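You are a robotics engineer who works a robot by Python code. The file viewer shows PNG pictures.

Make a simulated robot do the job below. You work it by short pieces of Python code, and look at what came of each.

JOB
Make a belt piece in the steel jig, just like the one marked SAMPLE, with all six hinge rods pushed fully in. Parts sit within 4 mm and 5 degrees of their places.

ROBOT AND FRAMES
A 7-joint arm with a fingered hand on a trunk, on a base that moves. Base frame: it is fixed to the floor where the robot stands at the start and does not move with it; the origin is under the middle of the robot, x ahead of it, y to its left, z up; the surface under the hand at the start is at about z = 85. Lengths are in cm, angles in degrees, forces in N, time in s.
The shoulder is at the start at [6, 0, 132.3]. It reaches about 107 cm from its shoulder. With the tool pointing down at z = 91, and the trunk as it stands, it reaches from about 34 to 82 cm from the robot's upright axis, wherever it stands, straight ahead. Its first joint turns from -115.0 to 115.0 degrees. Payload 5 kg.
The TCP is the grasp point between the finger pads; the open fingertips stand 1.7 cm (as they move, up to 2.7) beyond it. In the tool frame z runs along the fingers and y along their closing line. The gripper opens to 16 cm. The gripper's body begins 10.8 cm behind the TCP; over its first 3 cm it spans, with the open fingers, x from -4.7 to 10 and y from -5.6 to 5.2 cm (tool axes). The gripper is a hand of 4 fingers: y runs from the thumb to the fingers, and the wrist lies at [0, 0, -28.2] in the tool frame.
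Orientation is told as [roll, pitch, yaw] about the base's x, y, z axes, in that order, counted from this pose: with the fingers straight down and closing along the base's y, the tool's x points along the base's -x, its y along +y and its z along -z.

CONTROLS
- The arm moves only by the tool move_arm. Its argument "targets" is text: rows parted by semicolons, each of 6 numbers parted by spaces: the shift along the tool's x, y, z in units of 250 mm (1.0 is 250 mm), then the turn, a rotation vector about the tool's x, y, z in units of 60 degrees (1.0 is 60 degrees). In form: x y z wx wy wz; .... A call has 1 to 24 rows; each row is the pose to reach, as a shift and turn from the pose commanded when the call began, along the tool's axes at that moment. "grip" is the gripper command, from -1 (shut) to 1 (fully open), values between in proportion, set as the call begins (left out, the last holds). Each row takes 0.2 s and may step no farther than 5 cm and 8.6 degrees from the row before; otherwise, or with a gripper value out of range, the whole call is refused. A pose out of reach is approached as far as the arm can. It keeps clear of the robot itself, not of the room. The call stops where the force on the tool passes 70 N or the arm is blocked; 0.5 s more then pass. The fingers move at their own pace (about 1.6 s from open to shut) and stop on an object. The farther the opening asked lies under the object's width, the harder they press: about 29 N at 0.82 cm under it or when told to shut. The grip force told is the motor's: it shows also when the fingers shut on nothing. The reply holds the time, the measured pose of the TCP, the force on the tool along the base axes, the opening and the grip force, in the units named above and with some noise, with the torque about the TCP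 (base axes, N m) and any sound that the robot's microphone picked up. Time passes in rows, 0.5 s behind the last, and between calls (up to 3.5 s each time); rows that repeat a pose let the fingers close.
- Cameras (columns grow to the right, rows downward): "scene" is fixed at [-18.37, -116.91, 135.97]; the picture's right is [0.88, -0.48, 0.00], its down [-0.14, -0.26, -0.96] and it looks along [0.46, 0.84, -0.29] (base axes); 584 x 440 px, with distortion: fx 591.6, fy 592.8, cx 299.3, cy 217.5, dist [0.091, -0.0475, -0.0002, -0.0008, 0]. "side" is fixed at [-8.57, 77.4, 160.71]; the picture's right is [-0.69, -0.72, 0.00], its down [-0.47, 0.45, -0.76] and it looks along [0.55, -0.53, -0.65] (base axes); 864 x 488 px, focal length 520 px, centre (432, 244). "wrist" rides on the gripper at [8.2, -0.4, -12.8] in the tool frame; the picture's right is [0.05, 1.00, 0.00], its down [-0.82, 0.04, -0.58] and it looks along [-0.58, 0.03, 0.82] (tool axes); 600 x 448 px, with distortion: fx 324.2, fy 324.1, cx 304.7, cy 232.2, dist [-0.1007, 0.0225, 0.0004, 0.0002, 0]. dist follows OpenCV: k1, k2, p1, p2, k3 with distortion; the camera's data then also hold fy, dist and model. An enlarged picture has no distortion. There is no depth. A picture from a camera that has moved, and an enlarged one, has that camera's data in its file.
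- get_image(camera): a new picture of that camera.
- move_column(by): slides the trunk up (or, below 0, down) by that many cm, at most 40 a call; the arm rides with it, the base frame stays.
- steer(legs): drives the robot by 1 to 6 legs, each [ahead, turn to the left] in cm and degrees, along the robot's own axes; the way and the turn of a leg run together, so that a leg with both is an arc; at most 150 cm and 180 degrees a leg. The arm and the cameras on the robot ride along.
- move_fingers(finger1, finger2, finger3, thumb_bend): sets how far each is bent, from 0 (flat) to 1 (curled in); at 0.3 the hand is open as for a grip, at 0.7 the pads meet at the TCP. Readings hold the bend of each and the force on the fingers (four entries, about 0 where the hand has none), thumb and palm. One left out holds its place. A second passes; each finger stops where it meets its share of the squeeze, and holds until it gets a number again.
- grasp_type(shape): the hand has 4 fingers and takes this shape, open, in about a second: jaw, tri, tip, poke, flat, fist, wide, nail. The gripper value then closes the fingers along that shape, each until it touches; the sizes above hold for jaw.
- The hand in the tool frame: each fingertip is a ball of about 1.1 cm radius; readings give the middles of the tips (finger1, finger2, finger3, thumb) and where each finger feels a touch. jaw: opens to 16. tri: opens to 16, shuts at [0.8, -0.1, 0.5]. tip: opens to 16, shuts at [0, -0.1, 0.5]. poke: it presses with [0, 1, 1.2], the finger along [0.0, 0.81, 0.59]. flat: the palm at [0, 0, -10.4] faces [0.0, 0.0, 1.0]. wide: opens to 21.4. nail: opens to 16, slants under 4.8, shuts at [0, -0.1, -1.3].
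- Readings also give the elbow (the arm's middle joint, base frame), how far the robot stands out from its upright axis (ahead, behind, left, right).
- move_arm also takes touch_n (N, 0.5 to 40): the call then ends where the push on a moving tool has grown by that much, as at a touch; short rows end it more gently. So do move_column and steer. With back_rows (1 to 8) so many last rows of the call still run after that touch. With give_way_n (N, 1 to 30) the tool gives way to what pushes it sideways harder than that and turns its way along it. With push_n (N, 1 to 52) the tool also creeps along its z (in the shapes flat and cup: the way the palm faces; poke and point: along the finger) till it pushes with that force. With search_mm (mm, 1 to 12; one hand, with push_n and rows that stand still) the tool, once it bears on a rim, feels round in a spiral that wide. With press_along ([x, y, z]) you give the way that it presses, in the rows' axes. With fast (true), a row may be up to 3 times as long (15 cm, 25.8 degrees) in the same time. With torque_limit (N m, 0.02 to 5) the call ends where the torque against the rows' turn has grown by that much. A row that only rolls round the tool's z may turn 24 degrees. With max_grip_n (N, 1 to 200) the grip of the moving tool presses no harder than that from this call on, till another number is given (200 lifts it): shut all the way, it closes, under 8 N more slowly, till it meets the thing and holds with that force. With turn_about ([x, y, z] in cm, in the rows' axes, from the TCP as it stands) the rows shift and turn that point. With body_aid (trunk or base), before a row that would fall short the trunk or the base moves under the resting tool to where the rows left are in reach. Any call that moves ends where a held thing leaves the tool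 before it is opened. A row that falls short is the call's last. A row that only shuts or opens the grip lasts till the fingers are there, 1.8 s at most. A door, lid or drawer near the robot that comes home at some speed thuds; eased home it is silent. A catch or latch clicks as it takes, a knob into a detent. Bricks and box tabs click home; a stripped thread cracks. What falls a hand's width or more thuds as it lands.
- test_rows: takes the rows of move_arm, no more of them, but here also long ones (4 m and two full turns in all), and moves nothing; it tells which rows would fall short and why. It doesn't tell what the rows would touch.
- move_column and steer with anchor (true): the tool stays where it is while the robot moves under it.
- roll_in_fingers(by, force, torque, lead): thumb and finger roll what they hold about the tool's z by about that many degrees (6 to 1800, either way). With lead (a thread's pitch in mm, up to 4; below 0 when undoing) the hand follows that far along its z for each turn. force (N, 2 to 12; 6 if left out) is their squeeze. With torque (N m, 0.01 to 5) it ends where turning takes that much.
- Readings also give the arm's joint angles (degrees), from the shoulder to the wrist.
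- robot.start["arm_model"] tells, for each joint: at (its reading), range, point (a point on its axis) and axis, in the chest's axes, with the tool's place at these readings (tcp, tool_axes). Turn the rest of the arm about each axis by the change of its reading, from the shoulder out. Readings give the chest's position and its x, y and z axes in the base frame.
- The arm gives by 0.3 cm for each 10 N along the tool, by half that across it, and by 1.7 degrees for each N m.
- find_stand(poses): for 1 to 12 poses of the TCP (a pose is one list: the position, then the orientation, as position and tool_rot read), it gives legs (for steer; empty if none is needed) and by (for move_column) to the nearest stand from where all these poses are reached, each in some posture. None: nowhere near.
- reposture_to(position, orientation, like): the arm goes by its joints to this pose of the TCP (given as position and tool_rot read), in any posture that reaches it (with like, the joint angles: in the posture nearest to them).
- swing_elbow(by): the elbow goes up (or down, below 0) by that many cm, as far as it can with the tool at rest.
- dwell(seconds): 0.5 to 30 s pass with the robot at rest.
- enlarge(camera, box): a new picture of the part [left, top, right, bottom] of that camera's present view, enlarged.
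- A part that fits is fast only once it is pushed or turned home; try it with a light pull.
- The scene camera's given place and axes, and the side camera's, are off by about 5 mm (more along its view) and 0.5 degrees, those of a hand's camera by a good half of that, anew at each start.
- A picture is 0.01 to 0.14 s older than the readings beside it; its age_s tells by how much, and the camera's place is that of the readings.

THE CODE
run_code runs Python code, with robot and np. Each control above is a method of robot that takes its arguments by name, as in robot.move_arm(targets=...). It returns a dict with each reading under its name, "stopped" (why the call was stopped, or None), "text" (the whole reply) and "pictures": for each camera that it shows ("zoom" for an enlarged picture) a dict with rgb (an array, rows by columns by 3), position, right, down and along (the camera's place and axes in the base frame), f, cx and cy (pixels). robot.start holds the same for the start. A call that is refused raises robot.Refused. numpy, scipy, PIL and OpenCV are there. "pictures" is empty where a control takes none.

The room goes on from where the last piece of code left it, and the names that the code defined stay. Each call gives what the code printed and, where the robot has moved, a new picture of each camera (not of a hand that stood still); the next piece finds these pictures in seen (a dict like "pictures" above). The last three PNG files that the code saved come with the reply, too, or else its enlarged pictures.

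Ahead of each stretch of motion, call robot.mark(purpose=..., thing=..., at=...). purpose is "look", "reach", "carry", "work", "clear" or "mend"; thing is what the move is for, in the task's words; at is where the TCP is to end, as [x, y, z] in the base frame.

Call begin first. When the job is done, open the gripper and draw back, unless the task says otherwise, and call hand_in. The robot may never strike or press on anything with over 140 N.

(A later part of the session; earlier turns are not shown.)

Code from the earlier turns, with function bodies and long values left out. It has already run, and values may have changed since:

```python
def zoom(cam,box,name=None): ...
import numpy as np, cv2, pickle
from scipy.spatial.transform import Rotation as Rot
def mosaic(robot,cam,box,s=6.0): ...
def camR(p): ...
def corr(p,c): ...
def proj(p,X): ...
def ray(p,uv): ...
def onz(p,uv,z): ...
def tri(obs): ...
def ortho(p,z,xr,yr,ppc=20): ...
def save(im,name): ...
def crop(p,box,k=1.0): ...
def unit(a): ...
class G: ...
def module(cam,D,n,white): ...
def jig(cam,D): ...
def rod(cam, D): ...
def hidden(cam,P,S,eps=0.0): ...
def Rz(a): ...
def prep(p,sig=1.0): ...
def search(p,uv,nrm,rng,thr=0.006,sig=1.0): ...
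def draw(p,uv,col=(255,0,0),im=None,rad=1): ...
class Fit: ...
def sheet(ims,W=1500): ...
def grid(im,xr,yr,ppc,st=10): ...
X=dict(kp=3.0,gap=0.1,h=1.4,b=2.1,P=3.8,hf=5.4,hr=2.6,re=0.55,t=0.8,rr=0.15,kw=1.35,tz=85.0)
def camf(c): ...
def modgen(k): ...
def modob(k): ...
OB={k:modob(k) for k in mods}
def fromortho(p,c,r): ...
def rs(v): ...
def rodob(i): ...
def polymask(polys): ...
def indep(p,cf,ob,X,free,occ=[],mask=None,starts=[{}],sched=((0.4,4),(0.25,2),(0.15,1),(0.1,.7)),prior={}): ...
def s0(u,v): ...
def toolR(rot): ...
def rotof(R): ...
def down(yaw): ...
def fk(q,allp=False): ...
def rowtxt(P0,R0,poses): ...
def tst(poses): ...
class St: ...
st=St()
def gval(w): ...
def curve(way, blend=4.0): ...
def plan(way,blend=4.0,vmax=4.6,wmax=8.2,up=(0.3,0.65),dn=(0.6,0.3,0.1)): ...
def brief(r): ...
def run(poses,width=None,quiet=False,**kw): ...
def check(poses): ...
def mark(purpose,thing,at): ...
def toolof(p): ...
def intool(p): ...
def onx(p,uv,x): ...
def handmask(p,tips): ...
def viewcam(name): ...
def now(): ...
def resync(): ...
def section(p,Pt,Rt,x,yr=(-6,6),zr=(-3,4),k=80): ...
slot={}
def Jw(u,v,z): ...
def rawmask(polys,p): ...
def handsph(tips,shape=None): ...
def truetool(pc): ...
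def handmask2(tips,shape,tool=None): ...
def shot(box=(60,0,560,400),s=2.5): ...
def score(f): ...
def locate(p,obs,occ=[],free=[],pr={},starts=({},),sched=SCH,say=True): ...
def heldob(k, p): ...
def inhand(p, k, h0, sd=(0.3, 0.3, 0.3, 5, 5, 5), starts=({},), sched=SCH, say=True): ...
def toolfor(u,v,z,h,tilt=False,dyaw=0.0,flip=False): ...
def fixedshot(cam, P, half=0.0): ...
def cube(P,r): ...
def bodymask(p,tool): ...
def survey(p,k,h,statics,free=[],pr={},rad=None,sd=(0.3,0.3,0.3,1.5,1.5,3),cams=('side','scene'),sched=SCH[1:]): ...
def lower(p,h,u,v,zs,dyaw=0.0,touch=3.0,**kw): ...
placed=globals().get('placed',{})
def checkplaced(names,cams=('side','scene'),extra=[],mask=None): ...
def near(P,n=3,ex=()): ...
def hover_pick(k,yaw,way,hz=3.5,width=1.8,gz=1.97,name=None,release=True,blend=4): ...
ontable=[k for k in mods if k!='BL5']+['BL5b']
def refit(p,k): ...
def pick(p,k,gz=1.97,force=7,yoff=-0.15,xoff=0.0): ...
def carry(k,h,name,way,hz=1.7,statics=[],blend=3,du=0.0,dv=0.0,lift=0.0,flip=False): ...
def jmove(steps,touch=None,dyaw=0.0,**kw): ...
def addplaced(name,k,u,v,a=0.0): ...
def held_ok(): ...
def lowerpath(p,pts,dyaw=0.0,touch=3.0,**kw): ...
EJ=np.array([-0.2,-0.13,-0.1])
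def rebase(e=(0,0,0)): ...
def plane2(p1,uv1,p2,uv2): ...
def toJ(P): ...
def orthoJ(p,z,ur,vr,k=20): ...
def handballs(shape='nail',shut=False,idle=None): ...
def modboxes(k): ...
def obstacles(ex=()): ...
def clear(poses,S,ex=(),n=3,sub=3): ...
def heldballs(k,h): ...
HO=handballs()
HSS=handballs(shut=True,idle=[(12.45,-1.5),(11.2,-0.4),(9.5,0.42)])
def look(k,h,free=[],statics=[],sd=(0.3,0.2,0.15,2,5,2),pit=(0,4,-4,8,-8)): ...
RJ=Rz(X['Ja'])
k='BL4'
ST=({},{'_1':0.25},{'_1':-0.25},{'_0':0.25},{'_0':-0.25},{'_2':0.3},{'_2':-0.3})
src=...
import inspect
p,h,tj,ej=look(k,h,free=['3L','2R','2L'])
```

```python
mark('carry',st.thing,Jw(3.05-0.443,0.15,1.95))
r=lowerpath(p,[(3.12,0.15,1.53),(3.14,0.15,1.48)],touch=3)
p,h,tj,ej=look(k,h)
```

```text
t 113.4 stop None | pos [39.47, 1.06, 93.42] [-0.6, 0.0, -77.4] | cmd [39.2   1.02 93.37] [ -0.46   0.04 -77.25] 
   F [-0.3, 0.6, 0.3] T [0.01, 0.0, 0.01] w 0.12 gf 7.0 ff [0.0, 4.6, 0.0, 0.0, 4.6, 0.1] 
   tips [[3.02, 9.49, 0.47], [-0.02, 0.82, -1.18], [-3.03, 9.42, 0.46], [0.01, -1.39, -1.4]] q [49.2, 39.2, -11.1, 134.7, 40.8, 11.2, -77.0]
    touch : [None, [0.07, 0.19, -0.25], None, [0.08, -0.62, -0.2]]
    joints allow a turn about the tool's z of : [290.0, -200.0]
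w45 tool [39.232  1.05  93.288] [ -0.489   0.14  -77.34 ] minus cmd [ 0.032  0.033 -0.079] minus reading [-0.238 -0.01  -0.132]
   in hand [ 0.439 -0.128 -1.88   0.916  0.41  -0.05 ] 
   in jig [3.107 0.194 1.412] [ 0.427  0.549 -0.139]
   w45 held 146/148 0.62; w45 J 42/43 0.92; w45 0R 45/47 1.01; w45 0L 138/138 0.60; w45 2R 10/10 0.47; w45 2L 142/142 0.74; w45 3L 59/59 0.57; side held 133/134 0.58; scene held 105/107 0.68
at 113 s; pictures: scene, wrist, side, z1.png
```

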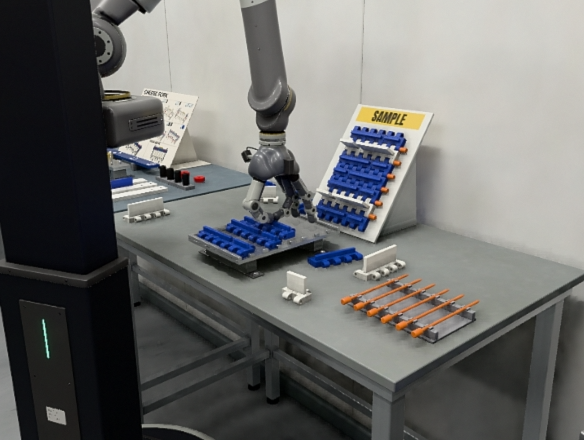

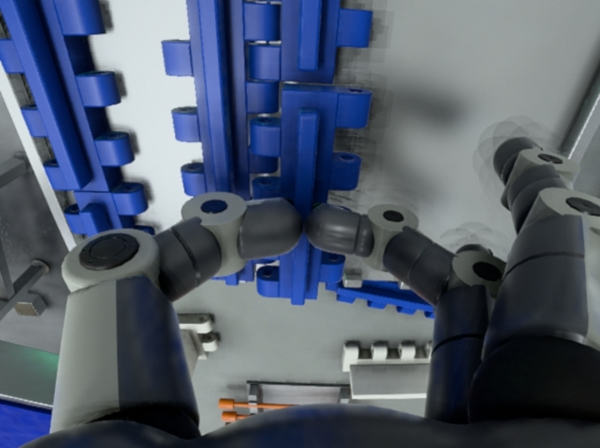

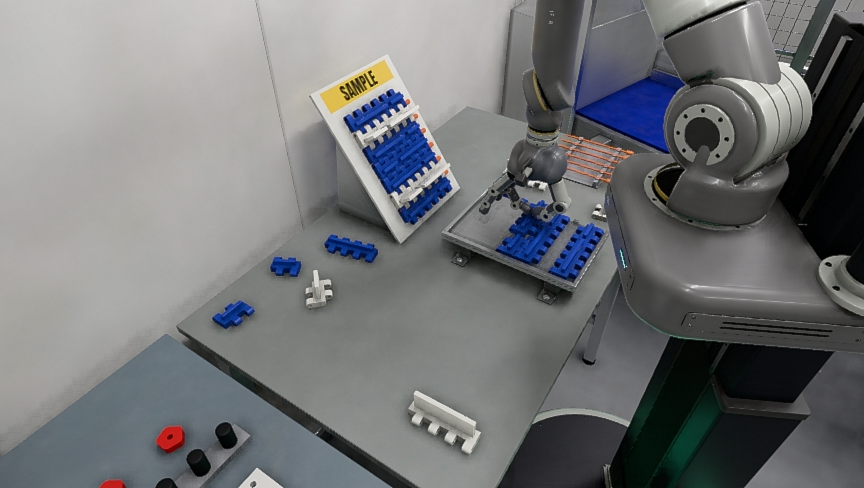

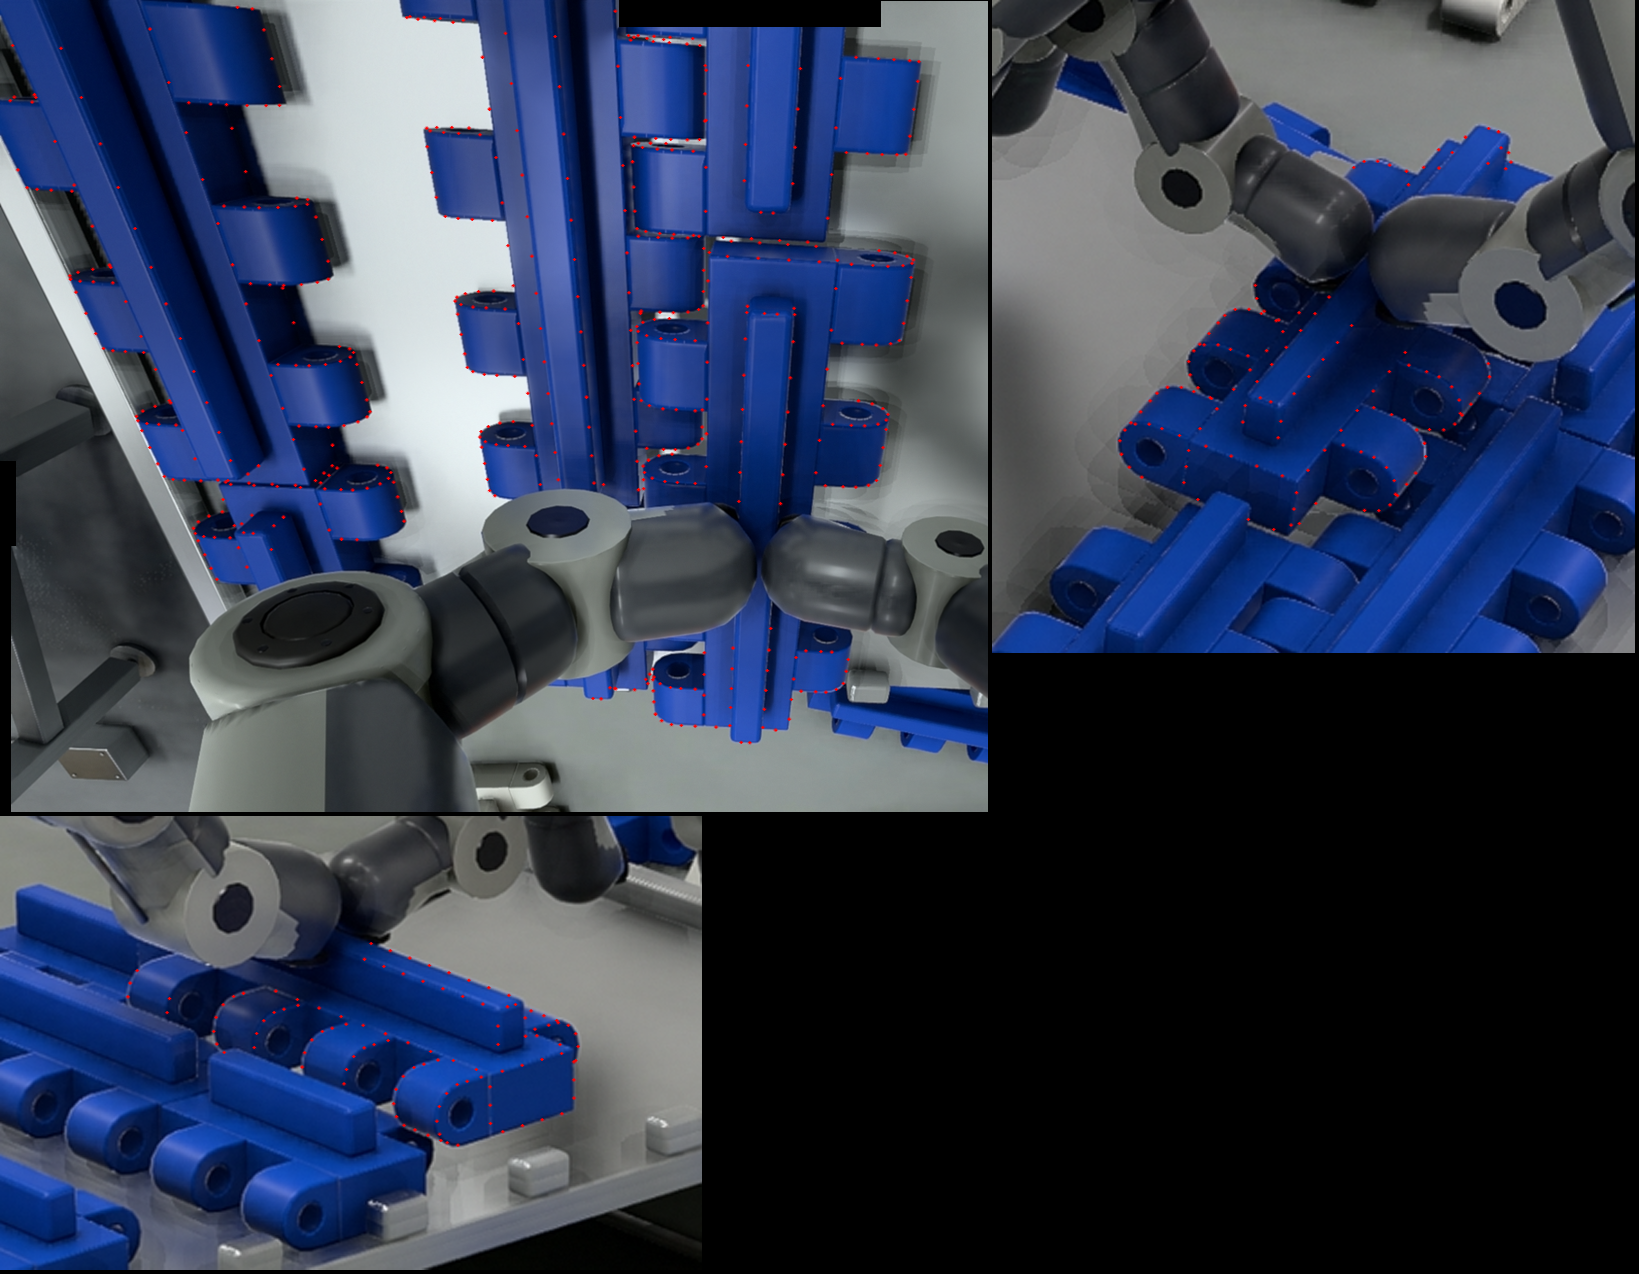

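```python
r=lowerpath(p,[(3.12,0.17,1.2),(3.05,0.13,1.05),(3.0,0.1,0.85),(2.98,0.06,0.5),(2.94,0.03,0.2),(2.92,0.02,0.1)],touch=3)
p,h,tj,ej=look(k,h,free=['3L','2R','2L'])
```

```text
t 115.1 stop None | pos [39.32, 1.34, 92.09] [-0.5, 0.0, -77.0] | cmd [39.02  1.19 91.98] [ -0.49   0.14 -77.2 ] 
   F [0.1, 0.1, -0.8] T [0.0, 0.01, 0.01] w 0.01 gf 7.0 ff [0.0, 5.1, 0.0, 0.0, 4.8, 0.0] 
   tips [[3.02, 9.49, 0.47], [-0.05, 1.01, -1.14], [-3.03, 9.42, 0.46], [0.01, -1.39, -1.4]] q [51.8, 41.0, -8.2, 134.6, 42.1, 8.3, -77.5]
    touch : [None, [0.07, 0.25, -0.25], None, [0.0, -0.51, -0.22]]
    joints allow a turn about the tool's z of : [290.0, -200.0]
w46 tool [38.999  1.195 92.044] [ -0.506   0.105 -77.099] minus cmd [-0.02   0.001  0.067] minus reading [-0.321 -0.145 -0.046]
   in hand [ 0.471 -0.166 -1.926 -1.295  0.09   0.032] 
   in jig [ 2.948 -0.038  0.122] [-1.801  0.195  0.187]
   w46 held 121/121 0.67; w46 J 42/43 0.85; w46 0R 36/37 1.20; w46 0L 131/131 0.61; w46 2R 25/25 0.31; w46 2L 140/141 1.09; w46 3L 57/57 1.14; side held 105/107 0.39; side 2R 28/28 0.42; side 2L 190/190 0.38; side 3L 101/102 0.48; scene held 69/72 0.51; scene 2R 89/93 0.55; scene 2L 130/134 0.63; scene 3L 9/9 0.60
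    3L du 0.036 dv 0.025 yaw 0.25
    2R du 0.090 dv -0.034 yaw -0.14
    2L du 0.075 dv 0.012 yaw -0.13
at 115 s; pictures: scene, wrist, side
```

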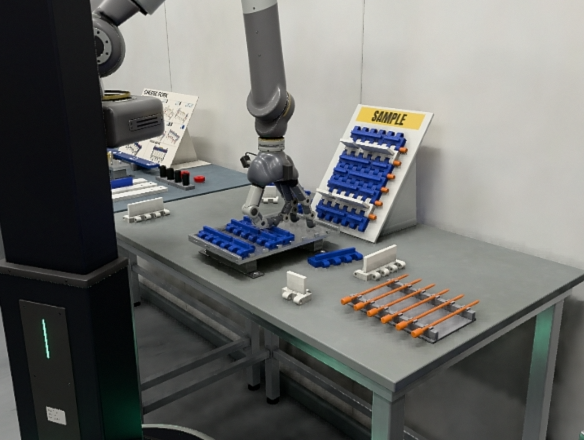

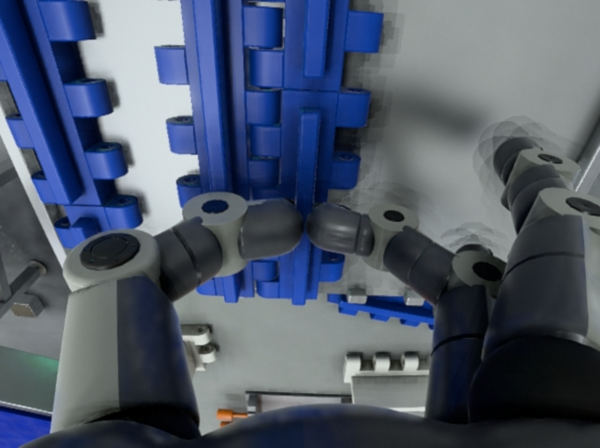

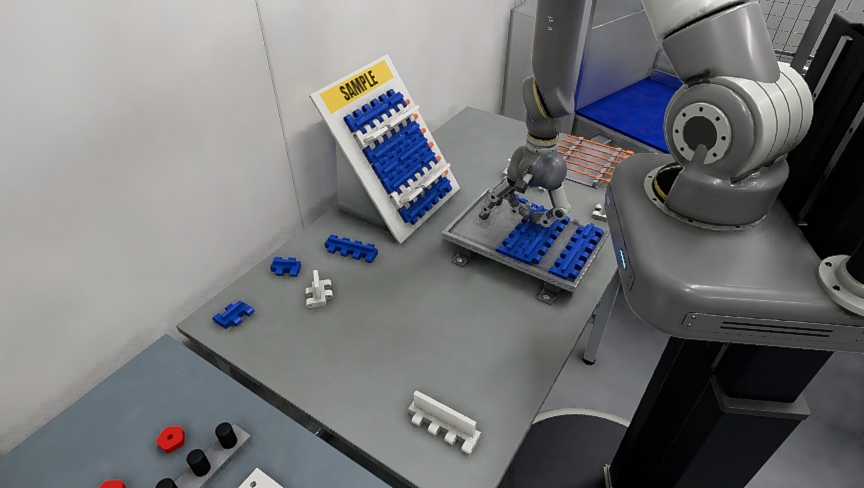

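```python
mark('work',st.thing,st.P)
r=lowerpath(p,[(2.90,-0.02,0.1),(2.87,-0.01,0.08)],touch=3)
p,h,tj,ej=look(k,h,free=['3L','2R','2L'])
```

```text
t 115.8 stop None | pos [39.31, 1.29, 92.04] [-0.5, 0.0, -77.5] | cmd [39.01  1.28 92.  ] [ -0.51   0.1  -77.29] 
   F [0.1, 0.0, 0.4] T [0.04, -0.05, 0.0] w 0.01 gf 7.3 ff [0.1, 5.3, 0.0, 0.0, 5.1, 0.1] 
   tips [[3.02, 9.49, 0.47], [-0.05, 1.01, -1.14], [-3.03, 9.42, 0.46], [0.01, -1.39, -1.4]] q [51.7, 41.0, -8.2, 134.5, 42.3, 8.4, -77.2]
    touch : [None, [0.01, 0.36, -0.23], None, [0.11, -0.51, -0.16]]
    joints allow a turn about the tool's z of : [290.0, -200.0]
w47 tool [39.056  1.233 92.007] [ -0.515   0.051 -77.359] minus cmd [ 0.045 -0.043  0.005] minus reading [-0.254 -0.057 -0.033]
   in hand [ 0.474 -0.149 -1.929 -0.785  0.082  0.124] 
   in jig [2.927 0.04  0.082] [-1.3    0.134  0.018]
   w47 held 120/120 0.60; w47 J 40/45 0.66; w47 0R 37/37 0.89; w47 0L 129/129 0.56; w47 2R 27/27 0.61; w47 2L 141/141 0.85; w47 3L 60/60 0.98; side held 106/106 0.41; side 2R 32/32 0.50; side 2L 192/192 0.43; side 3L 101/102 0.42; scene held 76/76 0.61; scene 2R 90/95 0.65; scene 2L 132/134 0.62; scene 3L 12/12 0.53
    3L du 0.000 dv 0.038 yaw 0.40
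    2R du 0.067 dv -0.022 yaw -0.01
    2L du 0.040 dv 0.017 yaw 0.10
at 116 s; pictures: scene, wrist, side
```

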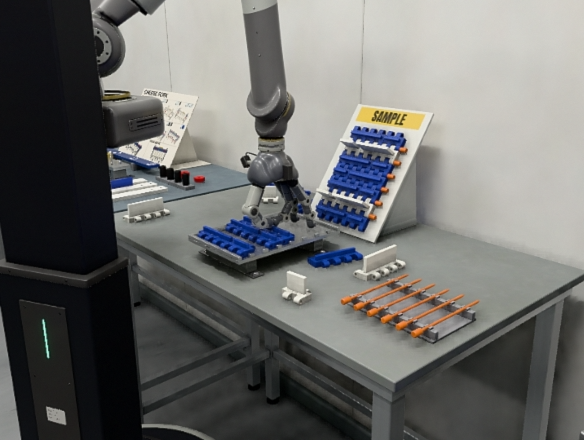

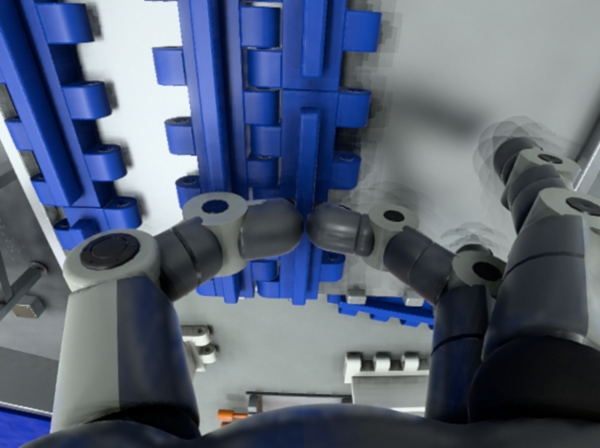

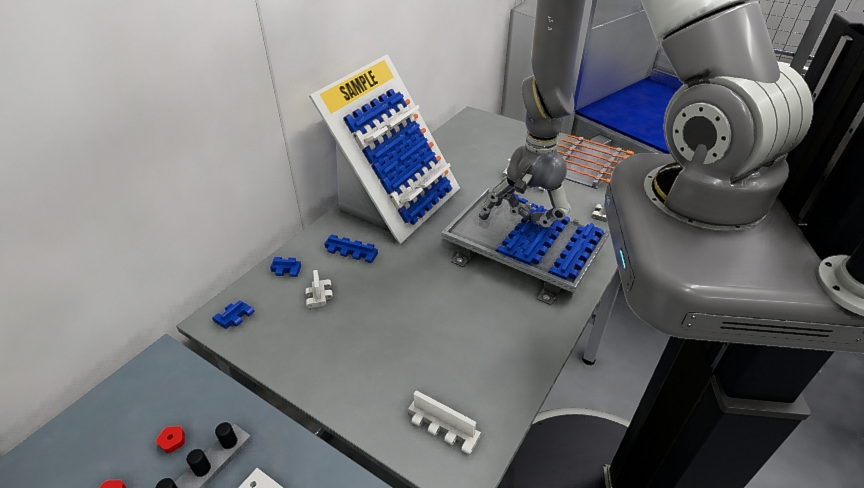

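```python
addplaced('3R','BL4',tj[0],tj[1],ej[2]); st.P,st.R=p['tool']
def hplan(k,yaw,way,hz=3.5,gz=1.97,blend=4,S=None,skip=3):
    Rg=down(yaw); tg=np.array([X[k+'x'],X[k+'y'],X['tz']+gz])
    pl=plan(way+[(tg+[0,0,hz],Rg)],blend=blend,up=(0.2,0.5,0.8),dn=(0.6,0.3,0.1,0.02,0.0))
    clear(pl[skip:],HO if S is None else S,n=4); clear([pl[-1],(tg,Rg)],HO if S is None else S,(k,),n=4)
    print(len(pl)); print(robot.test_rows(targets=rowtxt(st.P,st.R,pl[1::2][:23]+[pl[-1]]))['text'][:300]); return pl,tg
for n in ontable: print(n,np.round(toJ(np.array([X[n+'x'],X[n+'y'],X['tz']])),1),round(X[n+'a'],1))
b=np.array([X['BS1x'],X['BS1y'],X['tz']+1.97]); bj=toJ(b)
way=[(st.P+[0,0,7],st.R),(Jw(-22,12,10),down(-5)),(Jw(bj[0]+2,bj[1]-3,6),down(95))]
pl,tg=hplan('BS1',X['BS1a']+180,way,blend=[4,12,6])
```

```text
BS1 [-47.5  38.2  -4.9] -77.5
BS3 [-32.3  39.6  -4.9] 41.9
WS1 [-34.4  28.3  -4.9] -31.2
BL1 [-20.3  31.8  -4.9] 26.1
WL1 [-44.7  -7.5  -4.9] 14.8
WL2 [25.6 11.5 -4.9] 15.8
WS2 [ 23.  -10.6  -4.9] -72.0
BL5b [14.9  8.6 -4.9] 0.7
   clearance: wall 3.20 (row 24.0, at [-0.7 -6.9 -5.5]); BS1 3.44 (row 24.0, at [ 0.   1.9 -1.2]); table 5.57 (row 24.0, at [ 0.  -2.2 -1.4]); 3R 6.78 (row 0.0, at [ 0.  -2.2 -1.4])
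   clearance: table 2.07 (row 1.0, at [ 0.  -2.2 -1.4]); wall 3.20 (row 0.0, at [-0.7 -6.9 -5.5]); WS1 5.93 (row 1.0, at [ 3.  12.4 -1.5]); BS3 11.15 (row 1.0, at [ 0.6 -4.6 -2.1])
29
every row is in reach
fingertips at the last pose, as now bent (base frame): [[56.6, 53.5, 90.1], [64.2, 58.3, 91.8], [55.4, 59.4, 90.1], [66.6, 58.8, 92.1]]
at 116 s; pictures: scene, wrist, side
```

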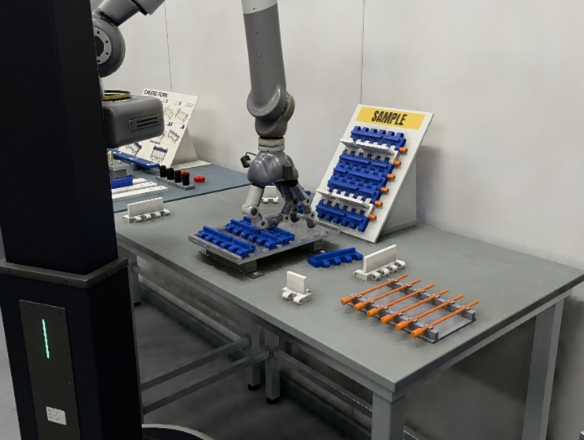

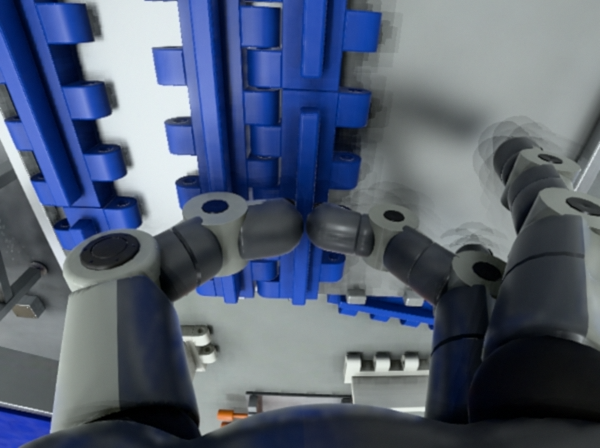

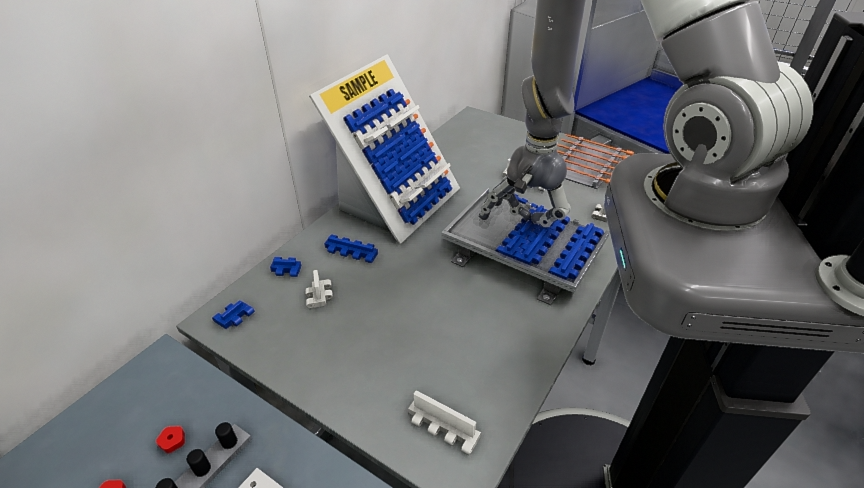

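```python
src='''
def curve(way,blend=4.0):
    R0=way[0][1]; V=[]
    for w in way:
        rv=np.degrees(Rot.from_matrix(w[1]@R0.T).as_rotvec())
        if V and np.linalg.norm(rv)>1:
            alt=rv-360*unit(rv)
            if np.linalg.norm(alt-V[-1][3:])<np.linalg.norm(rv-V[-1][3:]): rv=alt
        V.append(np.r_[w[0],rv])
    bl=np.broadcast_to(blend,max(len(V)-2,1)); out=[V[0]]
    def line(a,b): out.extend(a+(b-a)*t for t in np.linspace(0,1,30)[1:])
    for i in range(1,len(V)-1):
        la=np.linalg.norm((V[i]-V[i-1])[:3]); lb=np.linalg.norm((V[i+1]-V[i])[:3])
        fa=min(bl[i-1]/max(la,1e-6),0.5 if i>1 else 0.8); fb=min(bl[i-1]/max(lb,1e-6),0.5 if i<len(V)-2 else 0.8)
        a=V[i]+(V[i-1]-V[i])*fa; b=V[i]+(V[i+1]-V[i])*fb
        line(out[-1],a); out.extend((1-t)**2*a+2*t*(1-t)*V[i]+t*t*b for t in np.linspace(0,1,20)[1:])
    line(out[-1],V[-1]); return np.array(out),R0
def go(pl,purpose,at,first=None,**kw):
    # run a plan; a long one is split once, near its start
    n=max(len(pl)-24,0)
    if n:
        if first: mark(first,st.last,pl[n-1][0])
        else: mark(purpose,st.thing,at)
        r=run(pl[:n],quiet=True,**kw)
        if r['stopped']: brief(r); return r
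    mark(purpose,st.thing,at); return run(pl[n:],**kw)
def letgo(width=1.8):
    mark('clear',st.thing,st.P+[0,0,4]); st.last=st.thing; return run([(st.P,st.R)],width=width,quiet=True)
def sight(k,tg,extra=[]):
    p=shot(); locate(p,[OB[k]]+near(tg,2,[k])+extra,starts=ST); save(p['fit'].show(p),'z1.png'); return p
'''
open('lib12.py','w').write(src); exec(src)
print(ST,EJ)
rebase(EJ)
way=[(st.P+[0,0,7],st.R),(Jw(-22,12,10),down(-5)),(Jw(bj[0]+2,bj[1]-3,6),down(95))]
pl,tg=hplan('BS1',X['BS1a']+180,way,blend=[4,12,6])
letgo(); st.thing='short blue module'; k='BS1'
r=go(pl,'reach',tg,first='clear')
p=sight(k,tg); checkplaced(['2L','2R','3L','3R']);
```

```text
({}, {'_1': 0.25}, {'_1': -0.25}, {'_0': 0.25}, {'_0': -0.25}, {'_2': 0.3}, {'_2': -0.3}) [-0.2  -0.13 -0.1 ]
   clearance: wall 3.20 (row 24.0, at [-0.7 -6.9 -5.5]); BS1 3.44 (row 24.0, at [ 0.   1.9 -1.2]); table 5.57 (row 24.0, at [ 0.  -2.2 -1.4]); 3R 6.72 (row 0.0, at [ 0.  -2.2 -1.4])
   clearance: table 2.07 (row 1.0, at [ 0.  -2.2 -1.4]); wall 3.20 (row 0.0, at [-0.7 -6.9 -5.5]); WS1 5.93 (row 1.0, at [ 3.  12.4 -1.5]); BS3 11.15 (row 1.0, at [ 0.6 -4.6 -2.1])
29
every row is in reach
fingertips at the last pose, as now bent (base frame): [[56.4, 53.6, 90.2], [64.0, 58.4, 92.0], [55.2, 59.5, 90.2], [66.4, 58.9, 92.2]]
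t 123.9 stop None | pos [65.03, 58.49, 90.78] [0.1, 0.0, 102.8] | cmd [65.14 58.33 90.53] [  0.     0.   102.45] 
   F [-0.6, -0.4, 0.7] T [-0.07, -0.01, -0.01] w 1.73 gf 0.1 ff [0.0, 0.0, 0.0, 0.0, 0.0, 0.1] 
   tips [[3.0, 11.92, -1.0], [0.01, 1.85, -1.13], [-2.97, 12.41, -1.32], [0.01, -2.22, -1.4]] q [6.4, 78.1, 10.7, 44.6, -31.1, 68.3, -169.5]
    joints allow a turn about the tool's z of : [360.0, 0.0]
w48 tool [64.792 58.825 90.759] [  0.275   0.017 102.805] | minus cmd [-0.346  0.493  0.234] [0.275 0.017 0.352] | minus reading [-0.238  0.335 -0.021]
   BS1 110/111 0.46
  placed 2L du 0.017 dv 0.027 yaw 0.28 ['207/207 0.39', '147/148 0.71']
  placed 2R du 0.024 dv -0.006 yaw 0.55 ['107/107 0.37', '93/96 0.61']
  placed 3L du -0.018 dv 0.044 yaw 0.37 ['102/102 0.33', '46/46 0.57']
  placed 3R du -0.093 dv 0.101 yaw -0.07 ['178/180 0.39', '101/104 0.52']
at 124 s; pictures: scene, wrist, side, z1.png, z2.png
```

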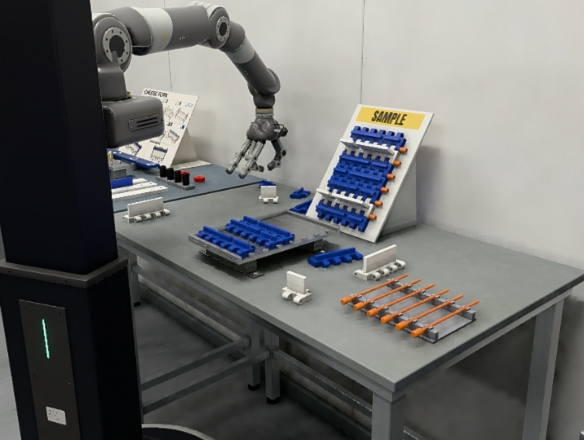

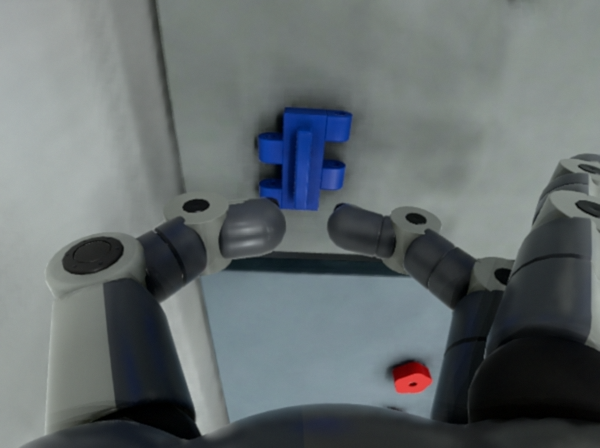

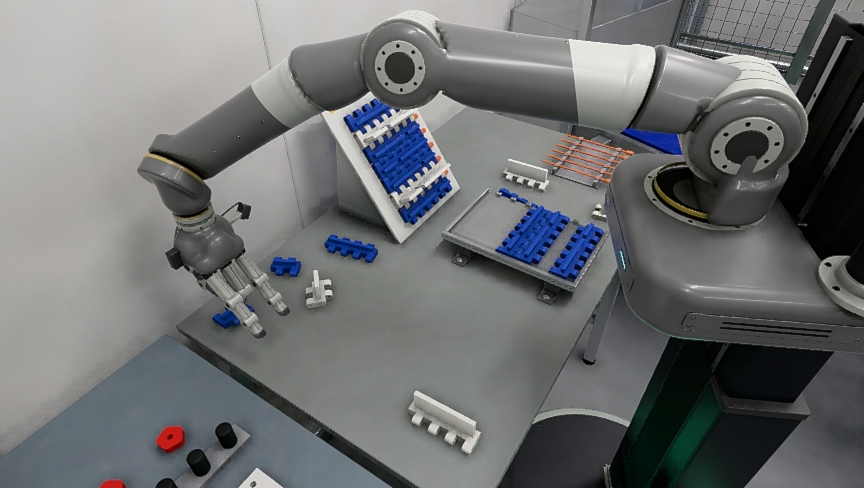

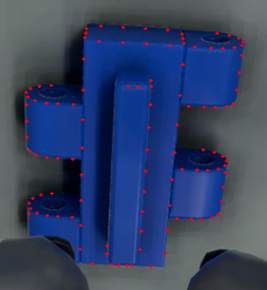

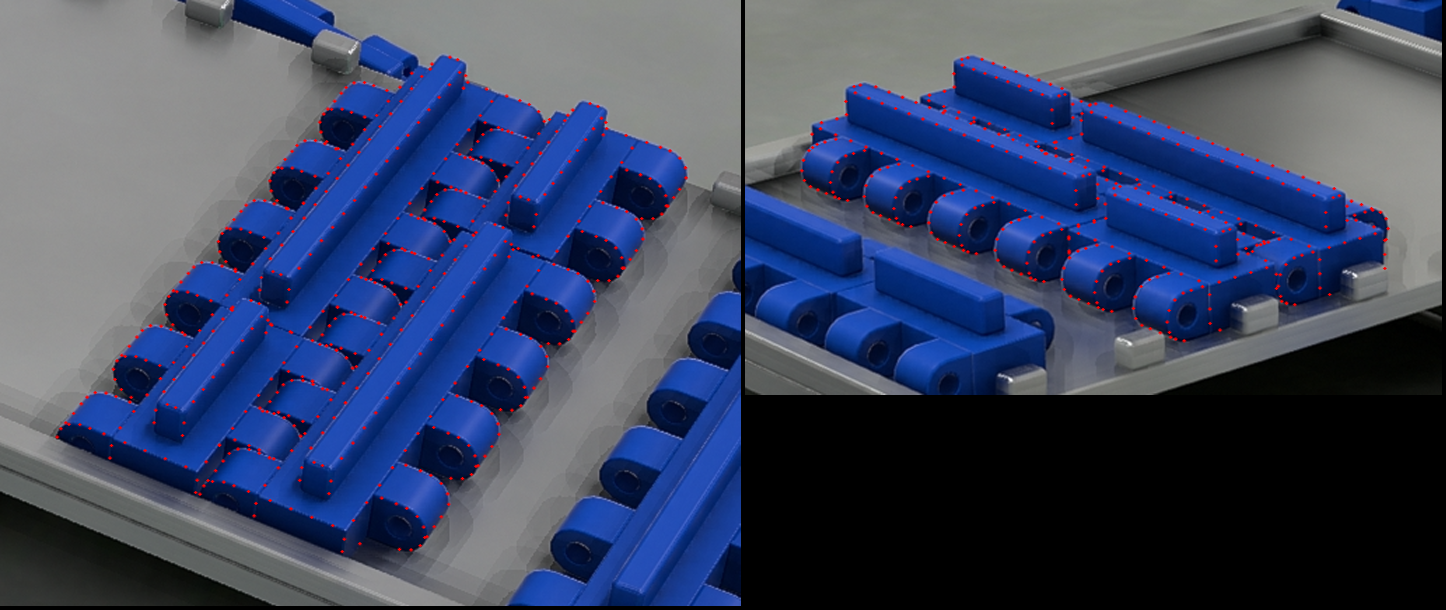

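```python
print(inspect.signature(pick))
h=pick(p,k); print(held_ok())
```

```text
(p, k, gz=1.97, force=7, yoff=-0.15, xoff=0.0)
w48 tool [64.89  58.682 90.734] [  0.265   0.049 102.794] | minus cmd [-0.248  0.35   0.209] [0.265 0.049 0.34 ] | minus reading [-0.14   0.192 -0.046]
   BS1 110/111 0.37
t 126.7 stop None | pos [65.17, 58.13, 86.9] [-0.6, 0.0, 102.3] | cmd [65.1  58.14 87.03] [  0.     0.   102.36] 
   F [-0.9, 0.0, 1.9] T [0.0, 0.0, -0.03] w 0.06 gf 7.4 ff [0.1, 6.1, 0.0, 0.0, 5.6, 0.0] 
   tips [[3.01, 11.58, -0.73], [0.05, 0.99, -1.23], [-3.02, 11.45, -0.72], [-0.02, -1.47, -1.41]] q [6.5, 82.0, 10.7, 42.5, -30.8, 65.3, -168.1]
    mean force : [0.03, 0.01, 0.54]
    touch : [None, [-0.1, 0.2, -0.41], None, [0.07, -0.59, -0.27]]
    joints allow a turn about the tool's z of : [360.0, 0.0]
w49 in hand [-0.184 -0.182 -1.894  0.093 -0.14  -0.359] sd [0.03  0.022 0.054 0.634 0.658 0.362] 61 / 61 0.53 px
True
at 127 s; pictures: scene, wrist, side, z1.png
```

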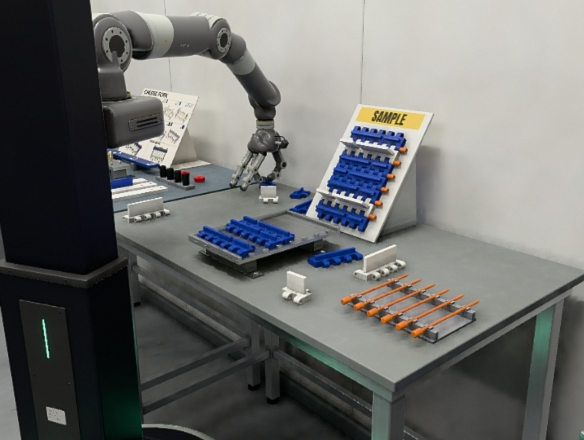

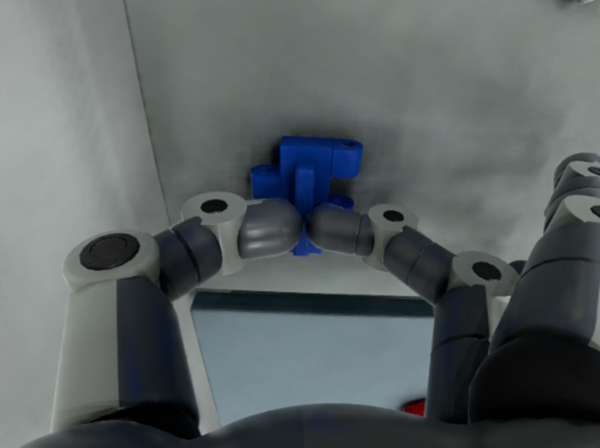

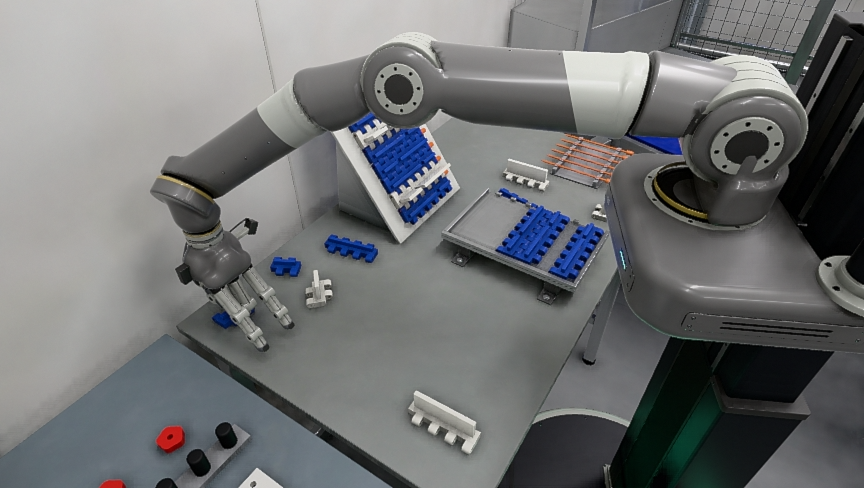

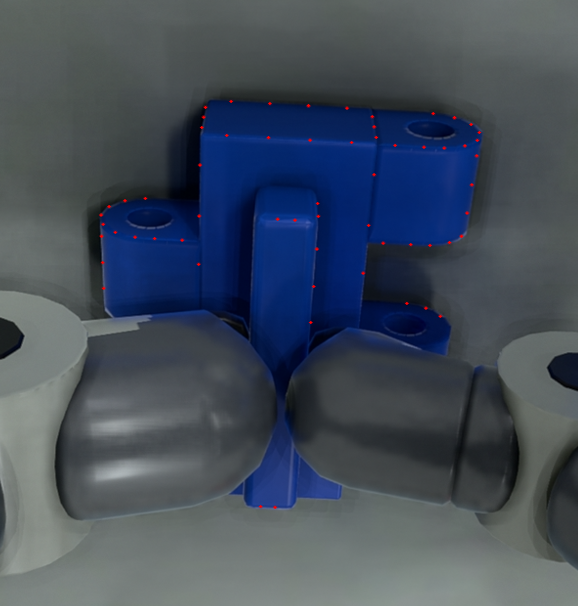

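```python
src='''
def cplan(k,h,name,way,hz=1.7,blend=3,du=0.0,dv=0.0,lift=0.0,flip=False,S=None,up=(0.1,0.25,0.5,0.8),dn=(0.6,0.3,0.1,0.02,0.0),e=(0,0,0),tilt=False):
    u,v=slot[name]; Pg,Rg=toolfor(u+du,v+dv,hz,h,flip=flip,tilt=tilt); Pg=Pg+e
    pl=plan([w if w is not None else (Pg+[0,0,3.5+lift],Rg) for w in way]+[(Pg,Rg)],blend=blend,up=up,dn=dn)
    c=clear(pl[3:-4],HSS if S is None else S,(k,),sub=2); c2=clear(pl[4:-5],heldballs(k,h),(k,),sub=2)
    t=robot.test_rows(targets=rowtxt(st.P,st.R,pl if len(pl)<=24 else pl[1::2][:23]+[pl[-1]]))['text'].split('\\n')[0]; print(len(pl),'rows',t)
    return pl,Pg-[0,0,hz],(min(c,c2)>0.3 and t.startswith('every'))
def arrive(k,h,statics=[]):
    p=shot((0,0,600,400)); obs=[OB['J']]+[OB[n] for n in placed]+statics
    ho=heldob(k,p)
    for i in range(6): X[p['name']+'h%d'%i]=h[i]
    locate(p,obs,occ=[ho],starts=({},{'_1':0.2},{'_1':-0.2},{'_0':0.2},{'_0':-0.2}),say=False); h=inhand(p,k,h,sd=(0.2,0.2,0.1,2,2,3),say=False)
    h,tj,ej=survey(p,k,h,obs); return p,h,tj,ej
'''
open('lib13.py','w').write(src); exec(src)
rebase(EJ)   # book-keeping such that the jig's frame comes out true
P0=st.P.copy(); way=[(P0+[0,0,5],st.R),(Jw(bj[0]+5,bj[1]-6,7),down(88)),(Jw(-18,11,9),down(-15)),None]
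pl,at,ok=cplan(k,h,'4R',way,hz=1.75,du=-0.07,dv=0.2,blend=[3,6,10,3])
print(ok)
if ok:
    r=go(pl,'carry',at); print(held_ok()); p,h,tj,ej=arrive(k,h)
```

```text
clearance: rail 3.17 (row 22.0, at [-3.   9.5  0.4]); lug 3.52 (row 22.0, at [-3.   9.5  0.4]); 3R 3.63 (row 22.0, at [ 0.  -2.3 -1.7])
   clearance: 3R 3.26 (row 20.0, at [ 2.5 -2.1  1.2]); 3L 4.38 (row 18.5, at [ 2.5 -2.1  1.2]); lug 5.00 (row 20.0, at [-2.2 -2.1  1.2])
30 rows every row is in reach
True
t 133.8 stop None | pos [44.07, -1.36, 93.93] [-0.2, -0.2, -76.8] | cmd [43.74 -1.46 93.64] [  0.    0.  -76.9] 
   F [-0.2, -0.5, -0.4] T [0.01, 0.01, 0.01] w 0.0 gf 7.2 ff [0.1, 5.6, 0.0, 0.0, 5.7, 0.0] 
   tips [[3.01, 9.5, 0.36], [0.05, 0.89, -1.11], [-3.01, 9.39, 0.34], [-0.01, -1.38, -1.32]] q [45.2, 41.5, -17.2, 126.8, 35.5, 19.8, -76.0]
    touch : [None, [-0.02, 0.21, -0.23], None, [-0.09, -0.57, -0.22]]
    joints allow a turn about the tool's z of : [290.0, -180.0]
True
w50 tool [43.876 -1.593 93.884] [ -0.176  -0.123 -76.766] minus cmd [ 0.136 -0.135  0.243] minus reading [-0.194 -0.233 -0.046]
   in hand [-0.163 -0.18  -1.937  0.248 -0.157 -0.133] 
   in jig [6.118 4.098 1.95 ] [ 0.072 -0.28   0.357]
   w50 held 65/65 0.55; w50 J 38/40 0.83; w50 0R 95/97 0.73; w50 0L 37/37 0.71; w50 2R 87/87 1.10; w50 2L 85/85 0.62; w50 3R 139/139 0.96; side held 76/80 0.61; scene held 76/79 0.60
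at 134 s; pictures: scene, wrist, side, z1.png
```

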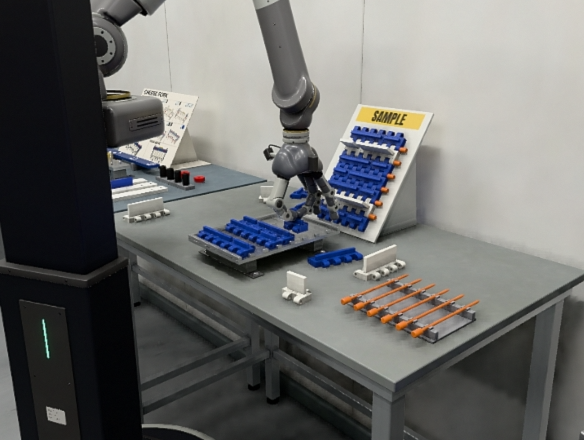

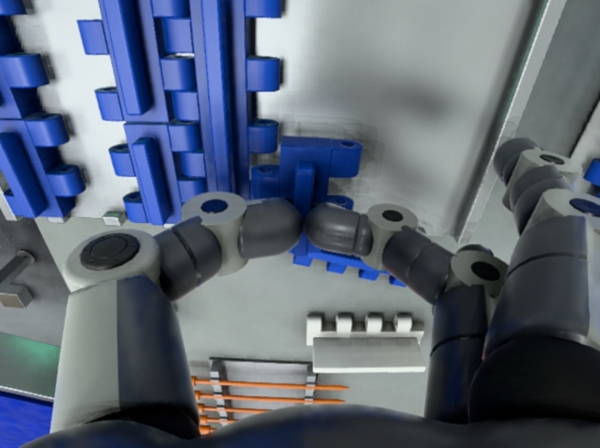

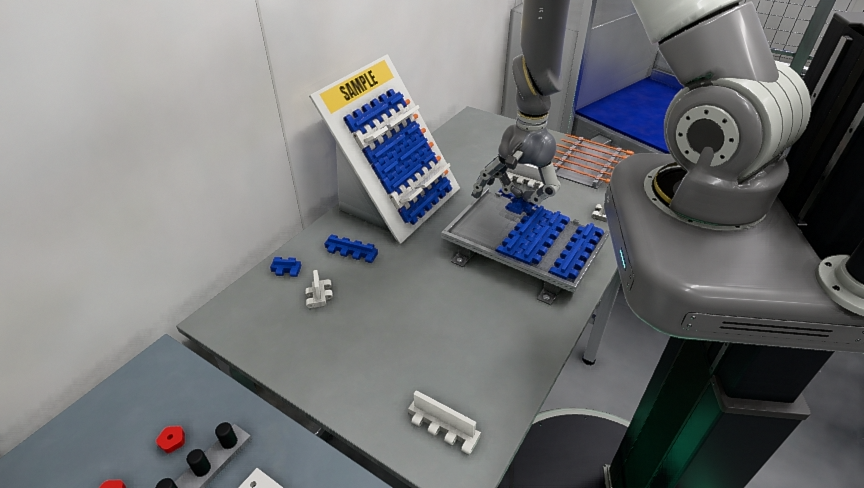

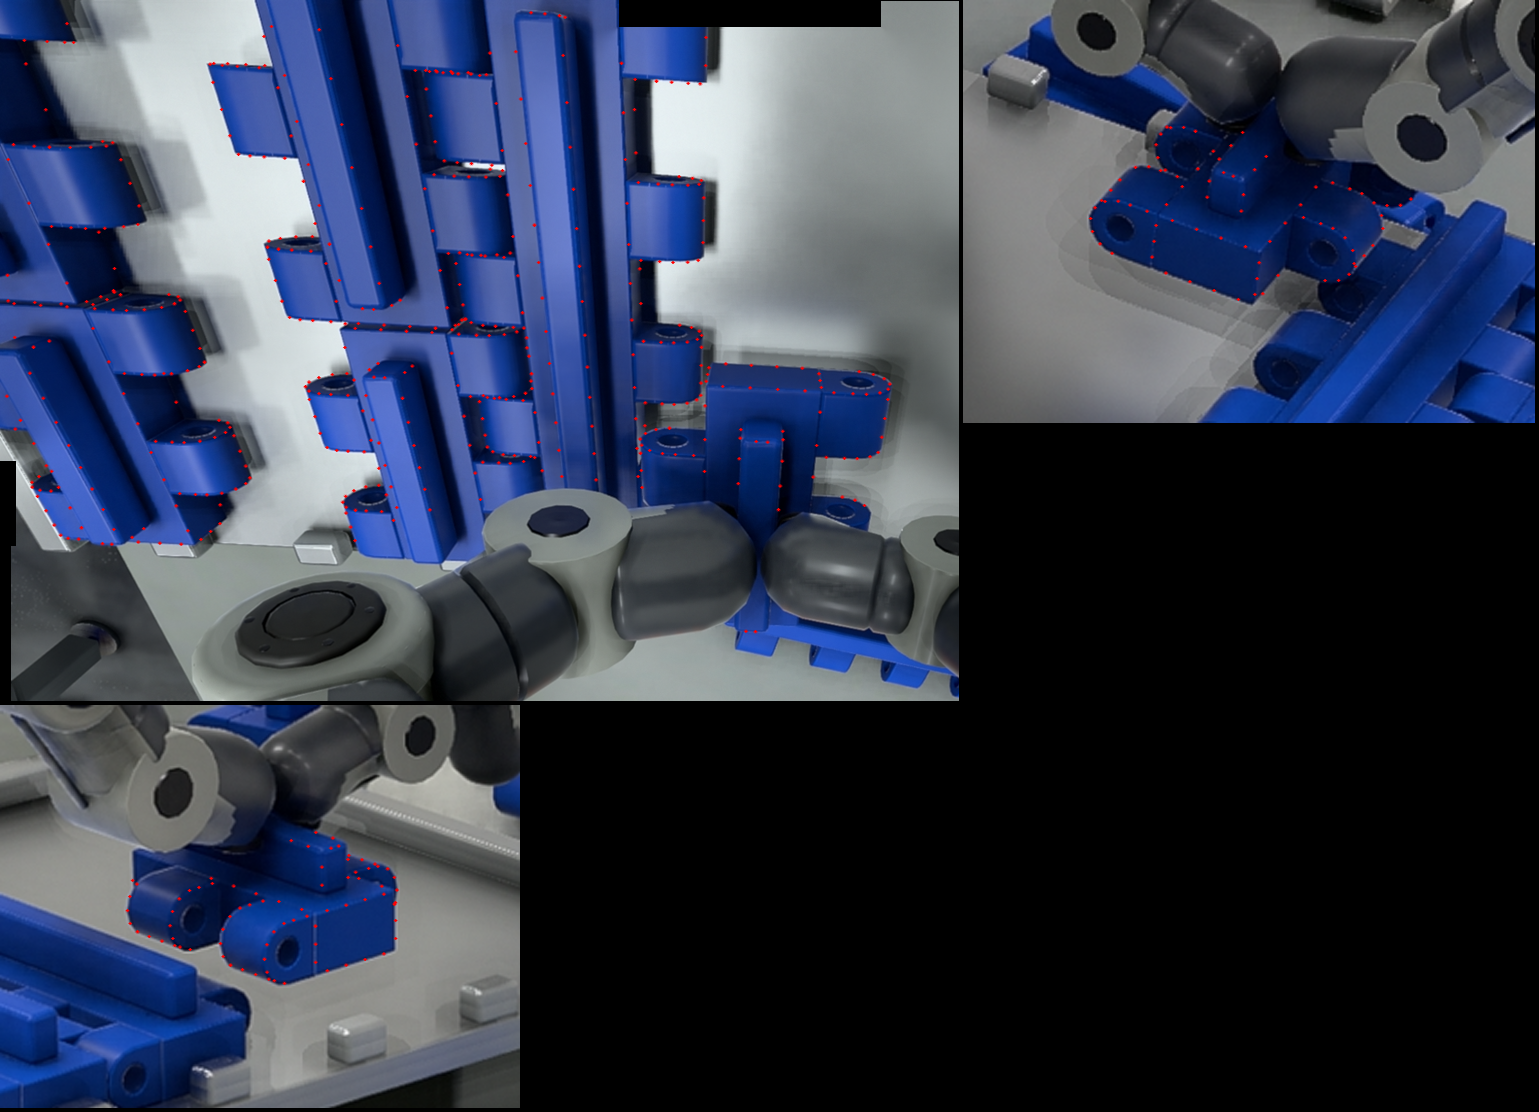

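```python
p,h,tj,ej=look(k,h,free=['3R','2R','2L'])
r=robot.move_fingers(finger1=0,finger3=0); st.r=r; print(r['fingertips'],r['finger forces'],held_ok())
r=lowerpath(p,[(5.97,4.06,1.7),(5.92,4.04,1.55),(5.92,4.04,1.52)],touch=None)
p,h,tj,ej=look(k,h,free=['3R'])
```

```text
w51 tool [43.884 -1.569 93.885] [ -0.205  -0.137 -76.726] minus cmd [ 0.143 -0.111  0.244] minus reading [-0.186 -0.209 -0.045]
   in hand [-0.157 -0.181 -1.941  0.307 -0.207 -0.12 ] 
   in jig [6.103 4.109 1.948] [ 0.102 -0.344  0.41 ]
   w51 held 65/65 0.63; w51 J 38/40 0.88; w51 0R 95/97 0.59; w51 0L 37/37 1.28; w51 2R 87/88 0.76; w51 2L 85/85 0.94; w51 3R 139/139 0.71; side held 76/78 0.48; side 2R 106/107 0.37; side 2L 78/78 0.54; side 3R 169/171 0.42; scene held 79/81 0.59; scene 2R 93/96 0.75; scene 2L 47/49 0.73; scene 3R 101/104 0.47
    3R du -0.117 dv 0.097 yaw 0.02
    2R du 0.034 dv -0.009 yaw 0.79
    2L du 0.000 dv 0.023 yaw 0.24
[[3.0, 10.57, -0.28], [0.05, 0.89, -1.11], [-2.89, 10.63, -0.24], [-0.01, -1.38, -1.32]] [0.0, 6.0, 0.1, 0.0, 6.0, 0.0] True
t 135.4 stop None | pos [44.02, -1.34, 93.52] [-0.4, -0.1, -77.3] | cmd [43.78 -1.41 93.46] [ -0.21  -0.14 -77.14] 
   F [0.4, -0.6, 0.4] T [0.01, 0.02, -0.01] w 11.14 gf 6.2 ff [0.0, 6.0, 0.1, 0.0, 5.9, 0.0] 
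   tips [[2.97, 10.82, -0.37], [0.05, 0.89, -1.11], [-3.05, 10.7, -0.3], [-0.01, -1.38, -1.32]] q [45.6, 42.0, -16.5, 126.9, 36.3, 19.0, -75.9]
    touch : [None, [-0.03, 0.21, -0.24], None, [-0.02, -0.5, -0.08]]
    joints allow a turn about the tool's z of : [290.0, -180.0]
w52 tool [43.704 -1.403 93.453] [ -0.289  -0.019 -77.302] minus cmd [-0.071  0.004 -0.004] minus reading [-0.316 -0.063 -0.067]
   in hand [-0.166 -0.27  -1.947 -1.698 -0.492 -0.01 ] 
   in jig [5.887 3.881 1.511] [-1.986 -0.511 -0.055]
   w52 held 61/61 0.79; w52 J 37/38 0.69; w52 0R 92/94 0.60; w52 0L 36/36 1.12; w52 2R 81/81 0.78; w52 2L 86/86 0.78; w52 3R 133/133 0.58; side held 82/84 0.70; side 3R 161/164 0.38; scene held 71/72 0.68; scene 3R 100/104 0.51
    3R du -0.108 dv 0.099 yaw -0.05
at 135 s; pictures: scene, wrist, side, z1.png
```

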